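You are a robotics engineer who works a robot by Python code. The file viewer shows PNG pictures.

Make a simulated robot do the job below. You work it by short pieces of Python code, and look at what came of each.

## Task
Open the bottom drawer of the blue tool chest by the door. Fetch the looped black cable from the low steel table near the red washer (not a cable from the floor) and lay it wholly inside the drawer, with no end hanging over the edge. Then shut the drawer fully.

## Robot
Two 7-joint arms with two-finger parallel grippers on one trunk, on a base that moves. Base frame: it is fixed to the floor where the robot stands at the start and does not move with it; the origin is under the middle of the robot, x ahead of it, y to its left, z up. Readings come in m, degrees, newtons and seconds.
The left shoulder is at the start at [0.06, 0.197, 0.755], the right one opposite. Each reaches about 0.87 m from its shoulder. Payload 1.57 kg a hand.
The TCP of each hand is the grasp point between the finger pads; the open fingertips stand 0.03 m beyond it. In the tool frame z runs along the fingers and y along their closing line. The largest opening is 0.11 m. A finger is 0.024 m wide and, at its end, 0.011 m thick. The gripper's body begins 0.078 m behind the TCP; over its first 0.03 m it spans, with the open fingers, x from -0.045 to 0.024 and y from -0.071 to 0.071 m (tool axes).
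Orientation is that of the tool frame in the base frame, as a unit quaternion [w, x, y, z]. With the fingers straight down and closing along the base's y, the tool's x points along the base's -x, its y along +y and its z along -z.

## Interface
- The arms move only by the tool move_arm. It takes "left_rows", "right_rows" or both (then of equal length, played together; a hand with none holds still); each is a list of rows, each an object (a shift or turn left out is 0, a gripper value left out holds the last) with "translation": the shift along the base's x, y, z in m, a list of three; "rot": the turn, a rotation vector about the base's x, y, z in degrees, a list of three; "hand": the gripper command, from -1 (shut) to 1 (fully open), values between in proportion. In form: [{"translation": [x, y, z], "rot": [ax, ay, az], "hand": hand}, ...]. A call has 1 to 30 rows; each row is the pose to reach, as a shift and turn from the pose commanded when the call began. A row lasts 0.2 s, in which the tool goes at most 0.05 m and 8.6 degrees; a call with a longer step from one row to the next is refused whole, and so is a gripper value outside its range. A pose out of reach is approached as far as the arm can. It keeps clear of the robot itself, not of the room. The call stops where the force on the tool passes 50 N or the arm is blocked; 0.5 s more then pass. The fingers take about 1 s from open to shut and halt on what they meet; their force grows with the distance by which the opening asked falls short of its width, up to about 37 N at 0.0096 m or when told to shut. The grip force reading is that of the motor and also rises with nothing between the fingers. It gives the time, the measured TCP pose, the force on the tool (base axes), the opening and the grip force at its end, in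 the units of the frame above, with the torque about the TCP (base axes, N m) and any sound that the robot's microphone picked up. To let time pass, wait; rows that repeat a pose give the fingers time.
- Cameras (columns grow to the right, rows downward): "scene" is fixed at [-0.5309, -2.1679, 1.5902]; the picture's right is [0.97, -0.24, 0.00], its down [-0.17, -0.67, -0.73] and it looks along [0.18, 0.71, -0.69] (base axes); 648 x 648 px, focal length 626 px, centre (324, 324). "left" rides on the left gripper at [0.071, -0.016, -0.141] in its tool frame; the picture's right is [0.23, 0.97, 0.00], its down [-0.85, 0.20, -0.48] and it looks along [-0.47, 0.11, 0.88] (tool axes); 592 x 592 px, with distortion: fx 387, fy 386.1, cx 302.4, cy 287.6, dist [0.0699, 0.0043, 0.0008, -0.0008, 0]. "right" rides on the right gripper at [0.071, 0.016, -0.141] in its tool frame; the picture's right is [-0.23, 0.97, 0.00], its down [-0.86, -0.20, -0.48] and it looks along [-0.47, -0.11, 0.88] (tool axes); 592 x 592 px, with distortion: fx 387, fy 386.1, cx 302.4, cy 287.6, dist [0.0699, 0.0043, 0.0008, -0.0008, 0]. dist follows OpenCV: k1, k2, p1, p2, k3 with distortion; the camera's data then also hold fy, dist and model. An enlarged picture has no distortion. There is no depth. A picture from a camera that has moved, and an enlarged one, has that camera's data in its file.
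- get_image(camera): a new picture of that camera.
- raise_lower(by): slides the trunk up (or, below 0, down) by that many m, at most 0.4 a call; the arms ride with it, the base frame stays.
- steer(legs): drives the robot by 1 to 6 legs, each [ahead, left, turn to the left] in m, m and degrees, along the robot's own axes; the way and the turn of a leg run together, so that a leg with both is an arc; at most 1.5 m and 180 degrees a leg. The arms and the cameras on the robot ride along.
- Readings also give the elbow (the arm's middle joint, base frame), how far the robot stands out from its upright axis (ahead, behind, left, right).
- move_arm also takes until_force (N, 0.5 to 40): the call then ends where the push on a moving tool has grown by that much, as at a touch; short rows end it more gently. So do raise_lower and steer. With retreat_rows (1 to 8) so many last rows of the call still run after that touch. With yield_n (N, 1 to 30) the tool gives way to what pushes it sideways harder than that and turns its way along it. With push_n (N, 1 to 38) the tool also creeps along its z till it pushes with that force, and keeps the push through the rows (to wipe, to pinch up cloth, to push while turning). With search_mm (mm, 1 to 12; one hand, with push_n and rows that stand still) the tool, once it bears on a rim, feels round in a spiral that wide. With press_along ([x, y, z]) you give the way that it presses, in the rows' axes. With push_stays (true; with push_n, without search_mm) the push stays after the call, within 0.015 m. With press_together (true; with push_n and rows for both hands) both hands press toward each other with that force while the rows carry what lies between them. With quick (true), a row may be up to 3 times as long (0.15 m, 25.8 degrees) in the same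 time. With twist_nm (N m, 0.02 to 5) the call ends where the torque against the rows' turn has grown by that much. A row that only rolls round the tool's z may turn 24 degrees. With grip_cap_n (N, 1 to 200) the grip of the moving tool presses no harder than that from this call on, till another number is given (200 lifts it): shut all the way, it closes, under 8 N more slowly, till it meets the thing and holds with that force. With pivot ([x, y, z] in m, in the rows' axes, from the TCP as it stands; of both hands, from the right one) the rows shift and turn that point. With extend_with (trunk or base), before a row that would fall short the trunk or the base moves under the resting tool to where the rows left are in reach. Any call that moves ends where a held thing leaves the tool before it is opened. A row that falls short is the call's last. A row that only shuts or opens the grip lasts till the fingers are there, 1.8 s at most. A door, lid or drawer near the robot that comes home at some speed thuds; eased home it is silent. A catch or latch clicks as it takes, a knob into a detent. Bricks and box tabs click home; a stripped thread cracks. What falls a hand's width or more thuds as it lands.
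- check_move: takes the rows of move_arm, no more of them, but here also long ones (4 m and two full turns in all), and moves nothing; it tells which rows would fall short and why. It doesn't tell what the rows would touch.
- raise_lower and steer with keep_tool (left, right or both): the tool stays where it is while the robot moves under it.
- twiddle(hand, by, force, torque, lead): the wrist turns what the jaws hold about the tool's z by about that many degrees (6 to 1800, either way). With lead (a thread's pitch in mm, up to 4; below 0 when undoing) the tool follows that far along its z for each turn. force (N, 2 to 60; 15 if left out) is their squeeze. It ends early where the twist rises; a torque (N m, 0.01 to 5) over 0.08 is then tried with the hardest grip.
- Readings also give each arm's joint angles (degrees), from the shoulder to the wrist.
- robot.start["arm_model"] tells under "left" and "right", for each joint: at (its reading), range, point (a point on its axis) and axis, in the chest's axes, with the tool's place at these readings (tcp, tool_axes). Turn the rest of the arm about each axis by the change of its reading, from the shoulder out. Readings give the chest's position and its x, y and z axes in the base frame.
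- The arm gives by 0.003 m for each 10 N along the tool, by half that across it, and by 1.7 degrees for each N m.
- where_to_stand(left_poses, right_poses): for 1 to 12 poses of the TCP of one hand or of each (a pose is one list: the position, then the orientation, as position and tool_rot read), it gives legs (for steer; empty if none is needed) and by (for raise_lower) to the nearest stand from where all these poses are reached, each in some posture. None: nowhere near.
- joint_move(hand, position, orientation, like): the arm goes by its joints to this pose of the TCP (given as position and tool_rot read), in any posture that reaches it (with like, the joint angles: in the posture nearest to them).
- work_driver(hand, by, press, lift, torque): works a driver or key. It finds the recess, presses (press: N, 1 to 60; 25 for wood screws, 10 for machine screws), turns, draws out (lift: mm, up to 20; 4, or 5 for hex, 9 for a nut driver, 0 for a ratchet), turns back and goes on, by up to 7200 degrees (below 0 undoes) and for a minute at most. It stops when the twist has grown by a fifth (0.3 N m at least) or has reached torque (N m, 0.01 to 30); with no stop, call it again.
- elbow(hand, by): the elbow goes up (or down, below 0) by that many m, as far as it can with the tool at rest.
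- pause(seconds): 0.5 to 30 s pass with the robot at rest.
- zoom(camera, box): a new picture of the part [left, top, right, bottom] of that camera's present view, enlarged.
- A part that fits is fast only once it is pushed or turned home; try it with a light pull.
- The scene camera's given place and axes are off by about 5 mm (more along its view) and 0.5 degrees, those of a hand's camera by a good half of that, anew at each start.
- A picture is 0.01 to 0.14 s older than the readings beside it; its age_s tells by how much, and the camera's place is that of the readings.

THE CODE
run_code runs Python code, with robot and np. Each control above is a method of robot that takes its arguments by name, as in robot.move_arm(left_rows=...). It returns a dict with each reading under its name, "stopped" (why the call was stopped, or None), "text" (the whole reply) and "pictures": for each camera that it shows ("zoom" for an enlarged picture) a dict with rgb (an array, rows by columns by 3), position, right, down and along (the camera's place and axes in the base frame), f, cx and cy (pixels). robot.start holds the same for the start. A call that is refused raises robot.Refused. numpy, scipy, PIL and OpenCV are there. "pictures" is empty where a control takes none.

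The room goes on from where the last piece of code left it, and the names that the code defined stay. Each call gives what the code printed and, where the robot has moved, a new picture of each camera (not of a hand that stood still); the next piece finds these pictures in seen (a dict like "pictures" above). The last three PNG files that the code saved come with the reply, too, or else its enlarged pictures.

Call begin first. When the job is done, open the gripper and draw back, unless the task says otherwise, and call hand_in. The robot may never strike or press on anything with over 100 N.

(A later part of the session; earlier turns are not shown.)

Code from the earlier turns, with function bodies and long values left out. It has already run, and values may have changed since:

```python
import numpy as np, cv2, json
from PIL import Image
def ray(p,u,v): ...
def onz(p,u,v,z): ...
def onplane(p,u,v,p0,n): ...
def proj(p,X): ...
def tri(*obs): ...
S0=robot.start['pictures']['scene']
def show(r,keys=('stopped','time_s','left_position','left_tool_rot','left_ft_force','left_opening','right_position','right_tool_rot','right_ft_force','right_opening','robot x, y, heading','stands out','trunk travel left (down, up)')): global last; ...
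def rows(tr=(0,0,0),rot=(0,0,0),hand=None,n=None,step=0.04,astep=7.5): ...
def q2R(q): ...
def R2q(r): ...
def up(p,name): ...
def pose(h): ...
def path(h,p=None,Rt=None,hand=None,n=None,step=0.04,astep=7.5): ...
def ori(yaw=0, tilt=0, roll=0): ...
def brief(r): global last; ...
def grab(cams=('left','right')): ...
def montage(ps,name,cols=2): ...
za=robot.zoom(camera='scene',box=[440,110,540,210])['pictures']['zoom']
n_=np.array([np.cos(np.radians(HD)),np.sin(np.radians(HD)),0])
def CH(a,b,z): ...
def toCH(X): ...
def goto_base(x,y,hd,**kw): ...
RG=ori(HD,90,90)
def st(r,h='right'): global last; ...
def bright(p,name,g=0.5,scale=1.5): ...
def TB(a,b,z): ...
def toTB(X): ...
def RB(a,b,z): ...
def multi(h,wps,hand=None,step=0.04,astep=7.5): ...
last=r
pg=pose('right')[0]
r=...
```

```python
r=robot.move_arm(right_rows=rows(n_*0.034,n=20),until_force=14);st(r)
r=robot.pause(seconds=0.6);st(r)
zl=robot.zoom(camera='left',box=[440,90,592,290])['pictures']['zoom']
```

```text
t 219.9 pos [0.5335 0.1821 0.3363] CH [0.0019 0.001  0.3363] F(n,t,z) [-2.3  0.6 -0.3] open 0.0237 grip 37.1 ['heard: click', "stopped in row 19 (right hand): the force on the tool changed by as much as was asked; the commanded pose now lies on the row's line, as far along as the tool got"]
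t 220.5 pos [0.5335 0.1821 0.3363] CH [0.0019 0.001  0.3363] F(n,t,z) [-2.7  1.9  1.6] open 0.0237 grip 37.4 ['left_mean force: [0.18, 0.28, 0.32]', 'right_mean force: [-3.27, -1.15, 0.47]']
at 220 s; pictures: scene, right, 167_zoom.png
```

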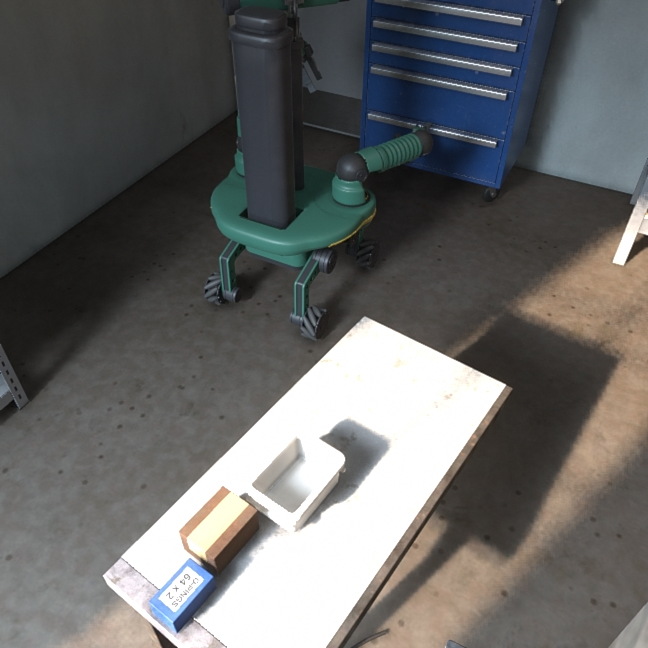

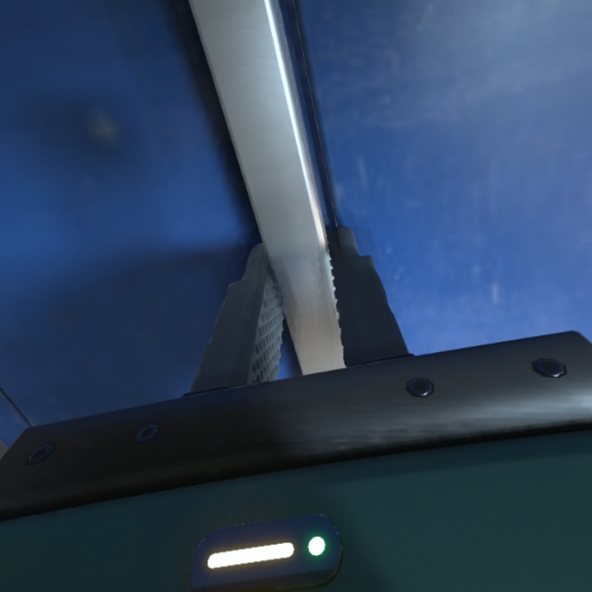

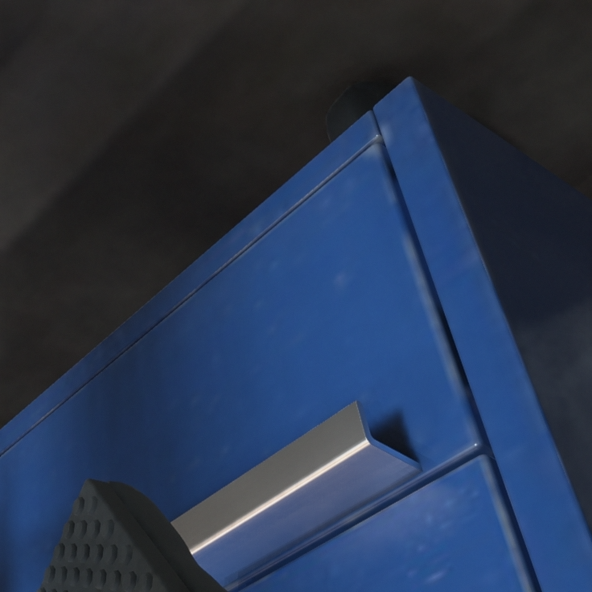

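```python
r=robot.move_arm(right_rows=[{'hand':0.4}]);st(r)
r=robot.move_arm(right_rows=rows(-n_*0.14,n=8));st(r)
r=robot.move_arm(right_rows=[{'hand':1}]);st(r)
r=robot.steer(legs=[[-0.08,0.10,0]]);st(r)
r=robot.raise_lower(by=0.25);st(r)
r=robot.pause(seconds=2);st(r)
za2=robot.zoom(camera='scene',box=[440,110,540,210])['pictures']['zoom']
S1=robot.get_image(camera='scene')['pictures']['scene']
Image.fromarray(np.hstack([za['rgb'],za2['rgb']])).save('cmp.png')
Image.fromarray(np.hstack([S0['rgb'],S1['rgb']])).save('cmp2.png')
def shift(a,b,box):
    x0,y0,x1,y1=box
    g=lambda im:cv2.cvtColor(im[y0:y1,x0:x1],cv2.COLOR_RGB2GRAY).astype(np.float32)
    w=cv2.createHanningWindow((x1-x0,y1-y0),cv2.CV_32F)
    return np.round(cv2.phaseCorrelate(g(a),g(b),w)[0],2)
print('handle',shift(za['rgb'],za2['rgb'],(280,170,410,280)),'corner',shift(za['rgb'],za2['rgb'],(260,430,440,610)))
print('bin',shift(S0['rgb'],S1['rgb'],(240,430,325,520)),'boxes',shift(S0['rgb'],S1['rgb'],(140,480,260,610)))
```

```text
t 221.2 pos [0.5359 0.1814 0.3367] CH [ 0.003  -0.0012  0.3367] F(n,t,z) [-0.3  0.2 -0.5] open 0.0775 grip 0.1 ['left_mean force: [-0.06, 0.16, -0.23]', 'right_mean force: [-0.78, -0.05, 0.06]']
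t 223.2 pos [0.4432 0.0769 0.3365] CH [-0.1367 -0.0023  0.3365] F(n,t,z) [-0.  -0.8 -0.1] open 0.0775 grip 0.1 []
t 224.0 pos [0.4436 0.0773 0.3367] CH [-0.1361 -0.0023  0.3367] F(n,t,z) [ 0.4  0.3 -0.4] open 0.1102 grip 0.0 ['left_mean force: [0.46, 0.45, 0.1]', 'right_mean force: [-0.17, -0.15, 0.0]']
t 225.7 pos [0.3124 0.0846 0.336 ] CH [-0.2185  0.1001  0.336 ] F(n,t,z) [-0.1 -0.5  0. ] open 0.1102 grip 0.1 []
t 229.3 pos [0.3149 0.0841 0.5858] CH [-0.2172  0.0979  0.5858] F(n,t,z) [-0.8 -0.   0.8] open 0.1102 grip 0.3 []
t 231.3 pos [0.3149 0.0841 0.586 ] CH [-0.2172  0.0979  0.586 ] F(n,t,z) [0.  0.  0.4] open 0.1102 grip 0.0 ['left_mean force: [0.04, -0.08, -0.15]', 'right_mean force: [-0.09, 0.12, 0.17]']
handle [ 0.45 -0.12] corner [-0.02 -0.01]
bin [ 0.02 -0.01] boxes [0.03 0.5 ]
at 231 s; pictures: scene, right, left, cmp.png, cmp2.png
```

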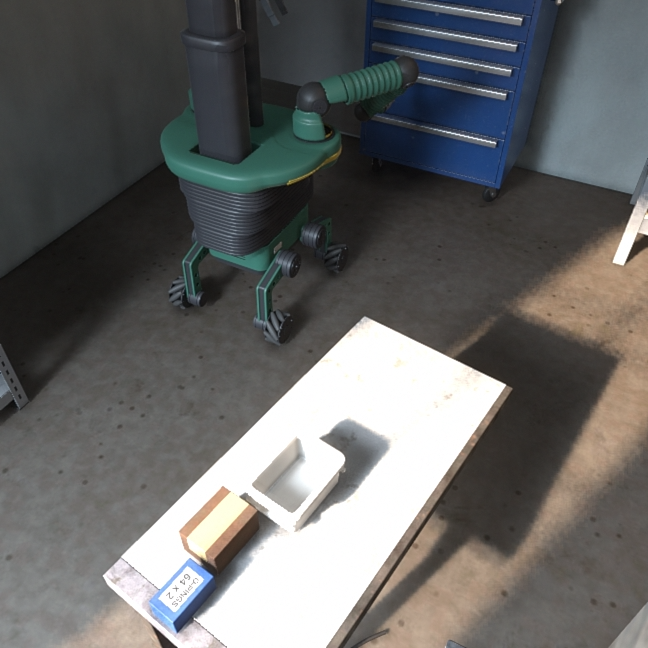

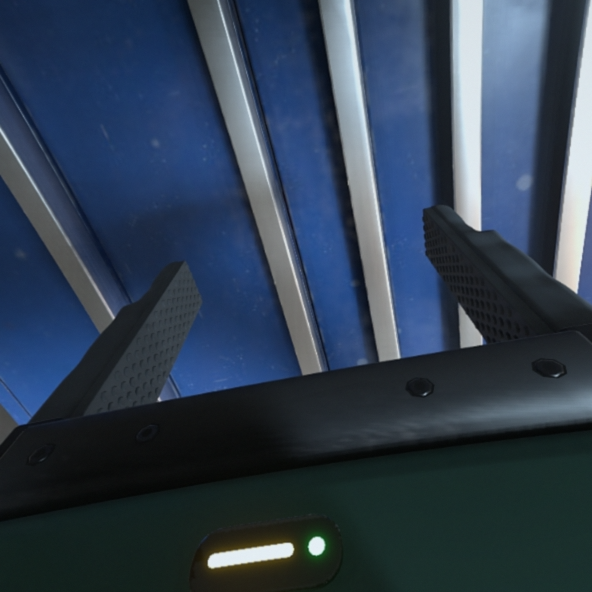

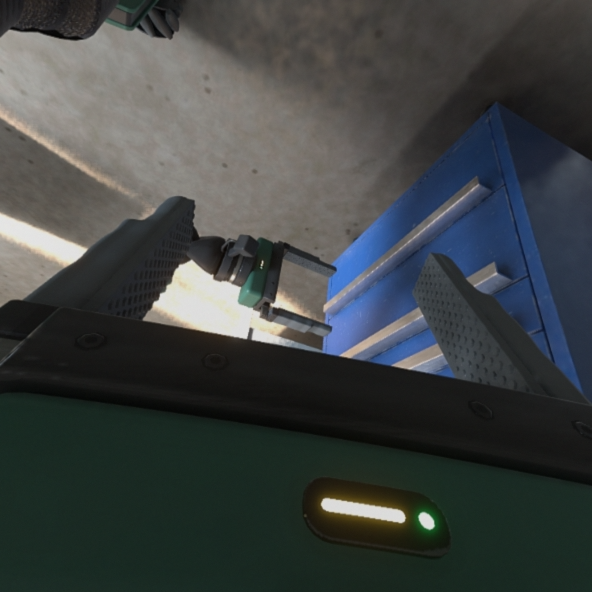

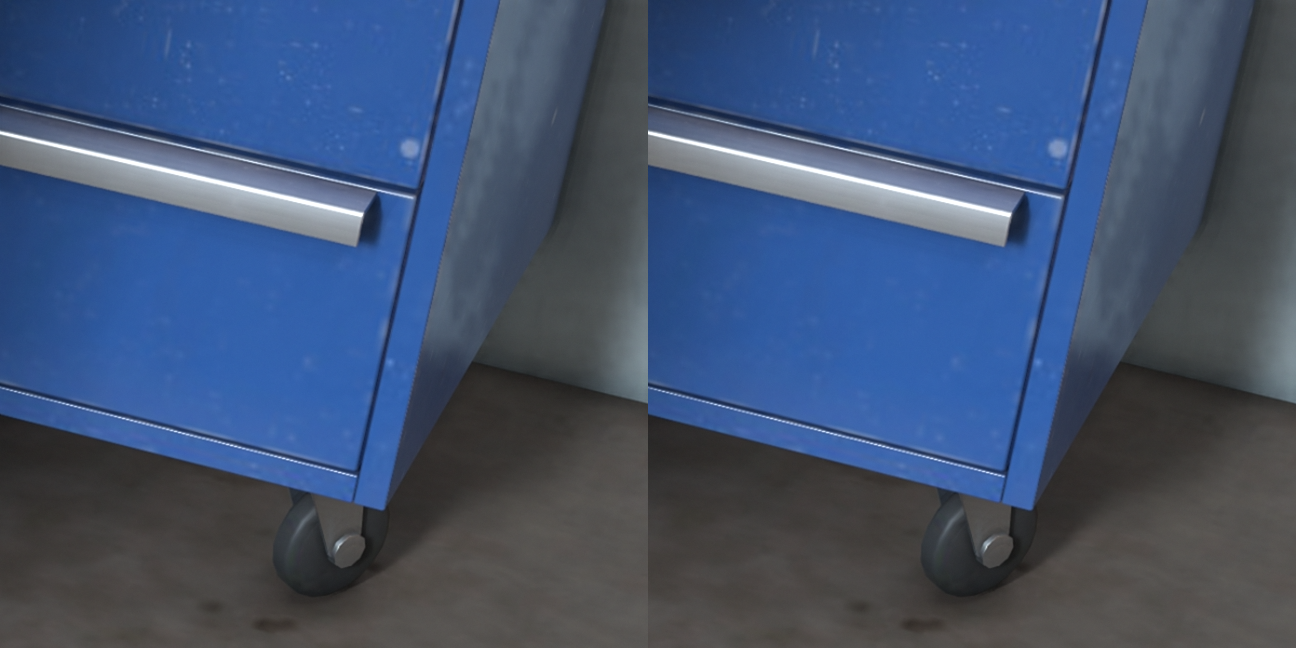

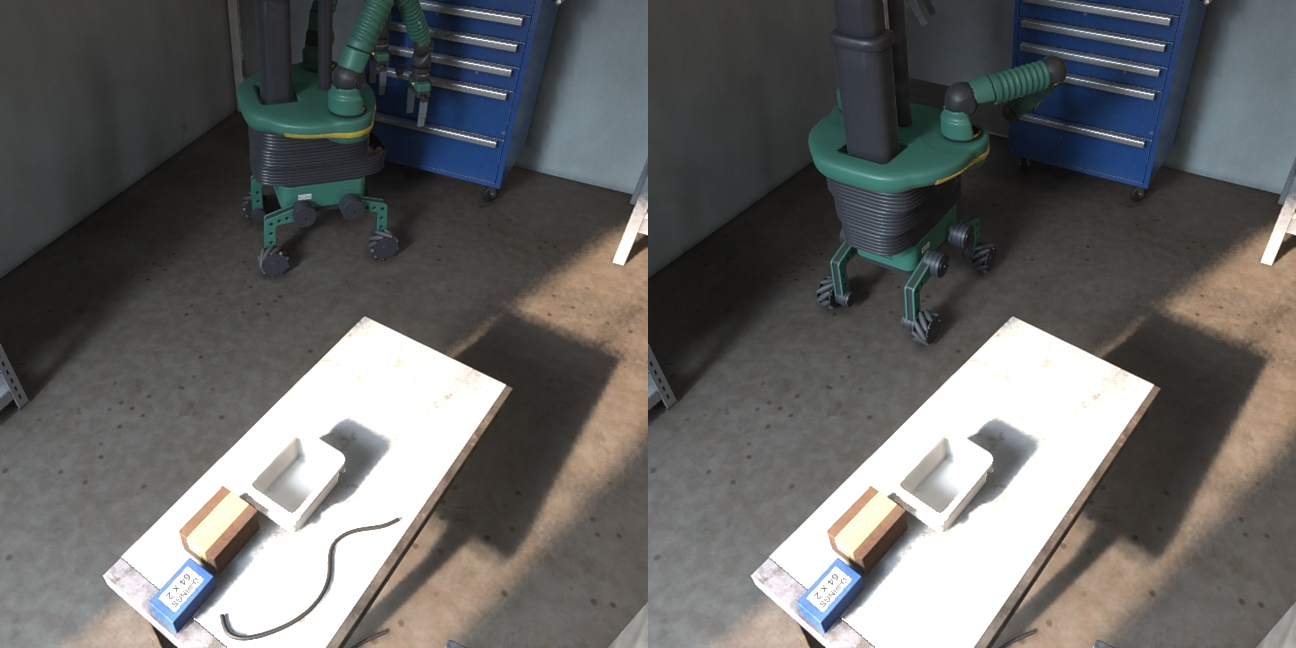

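Request:
hand_in()

```text
Handed in.
```

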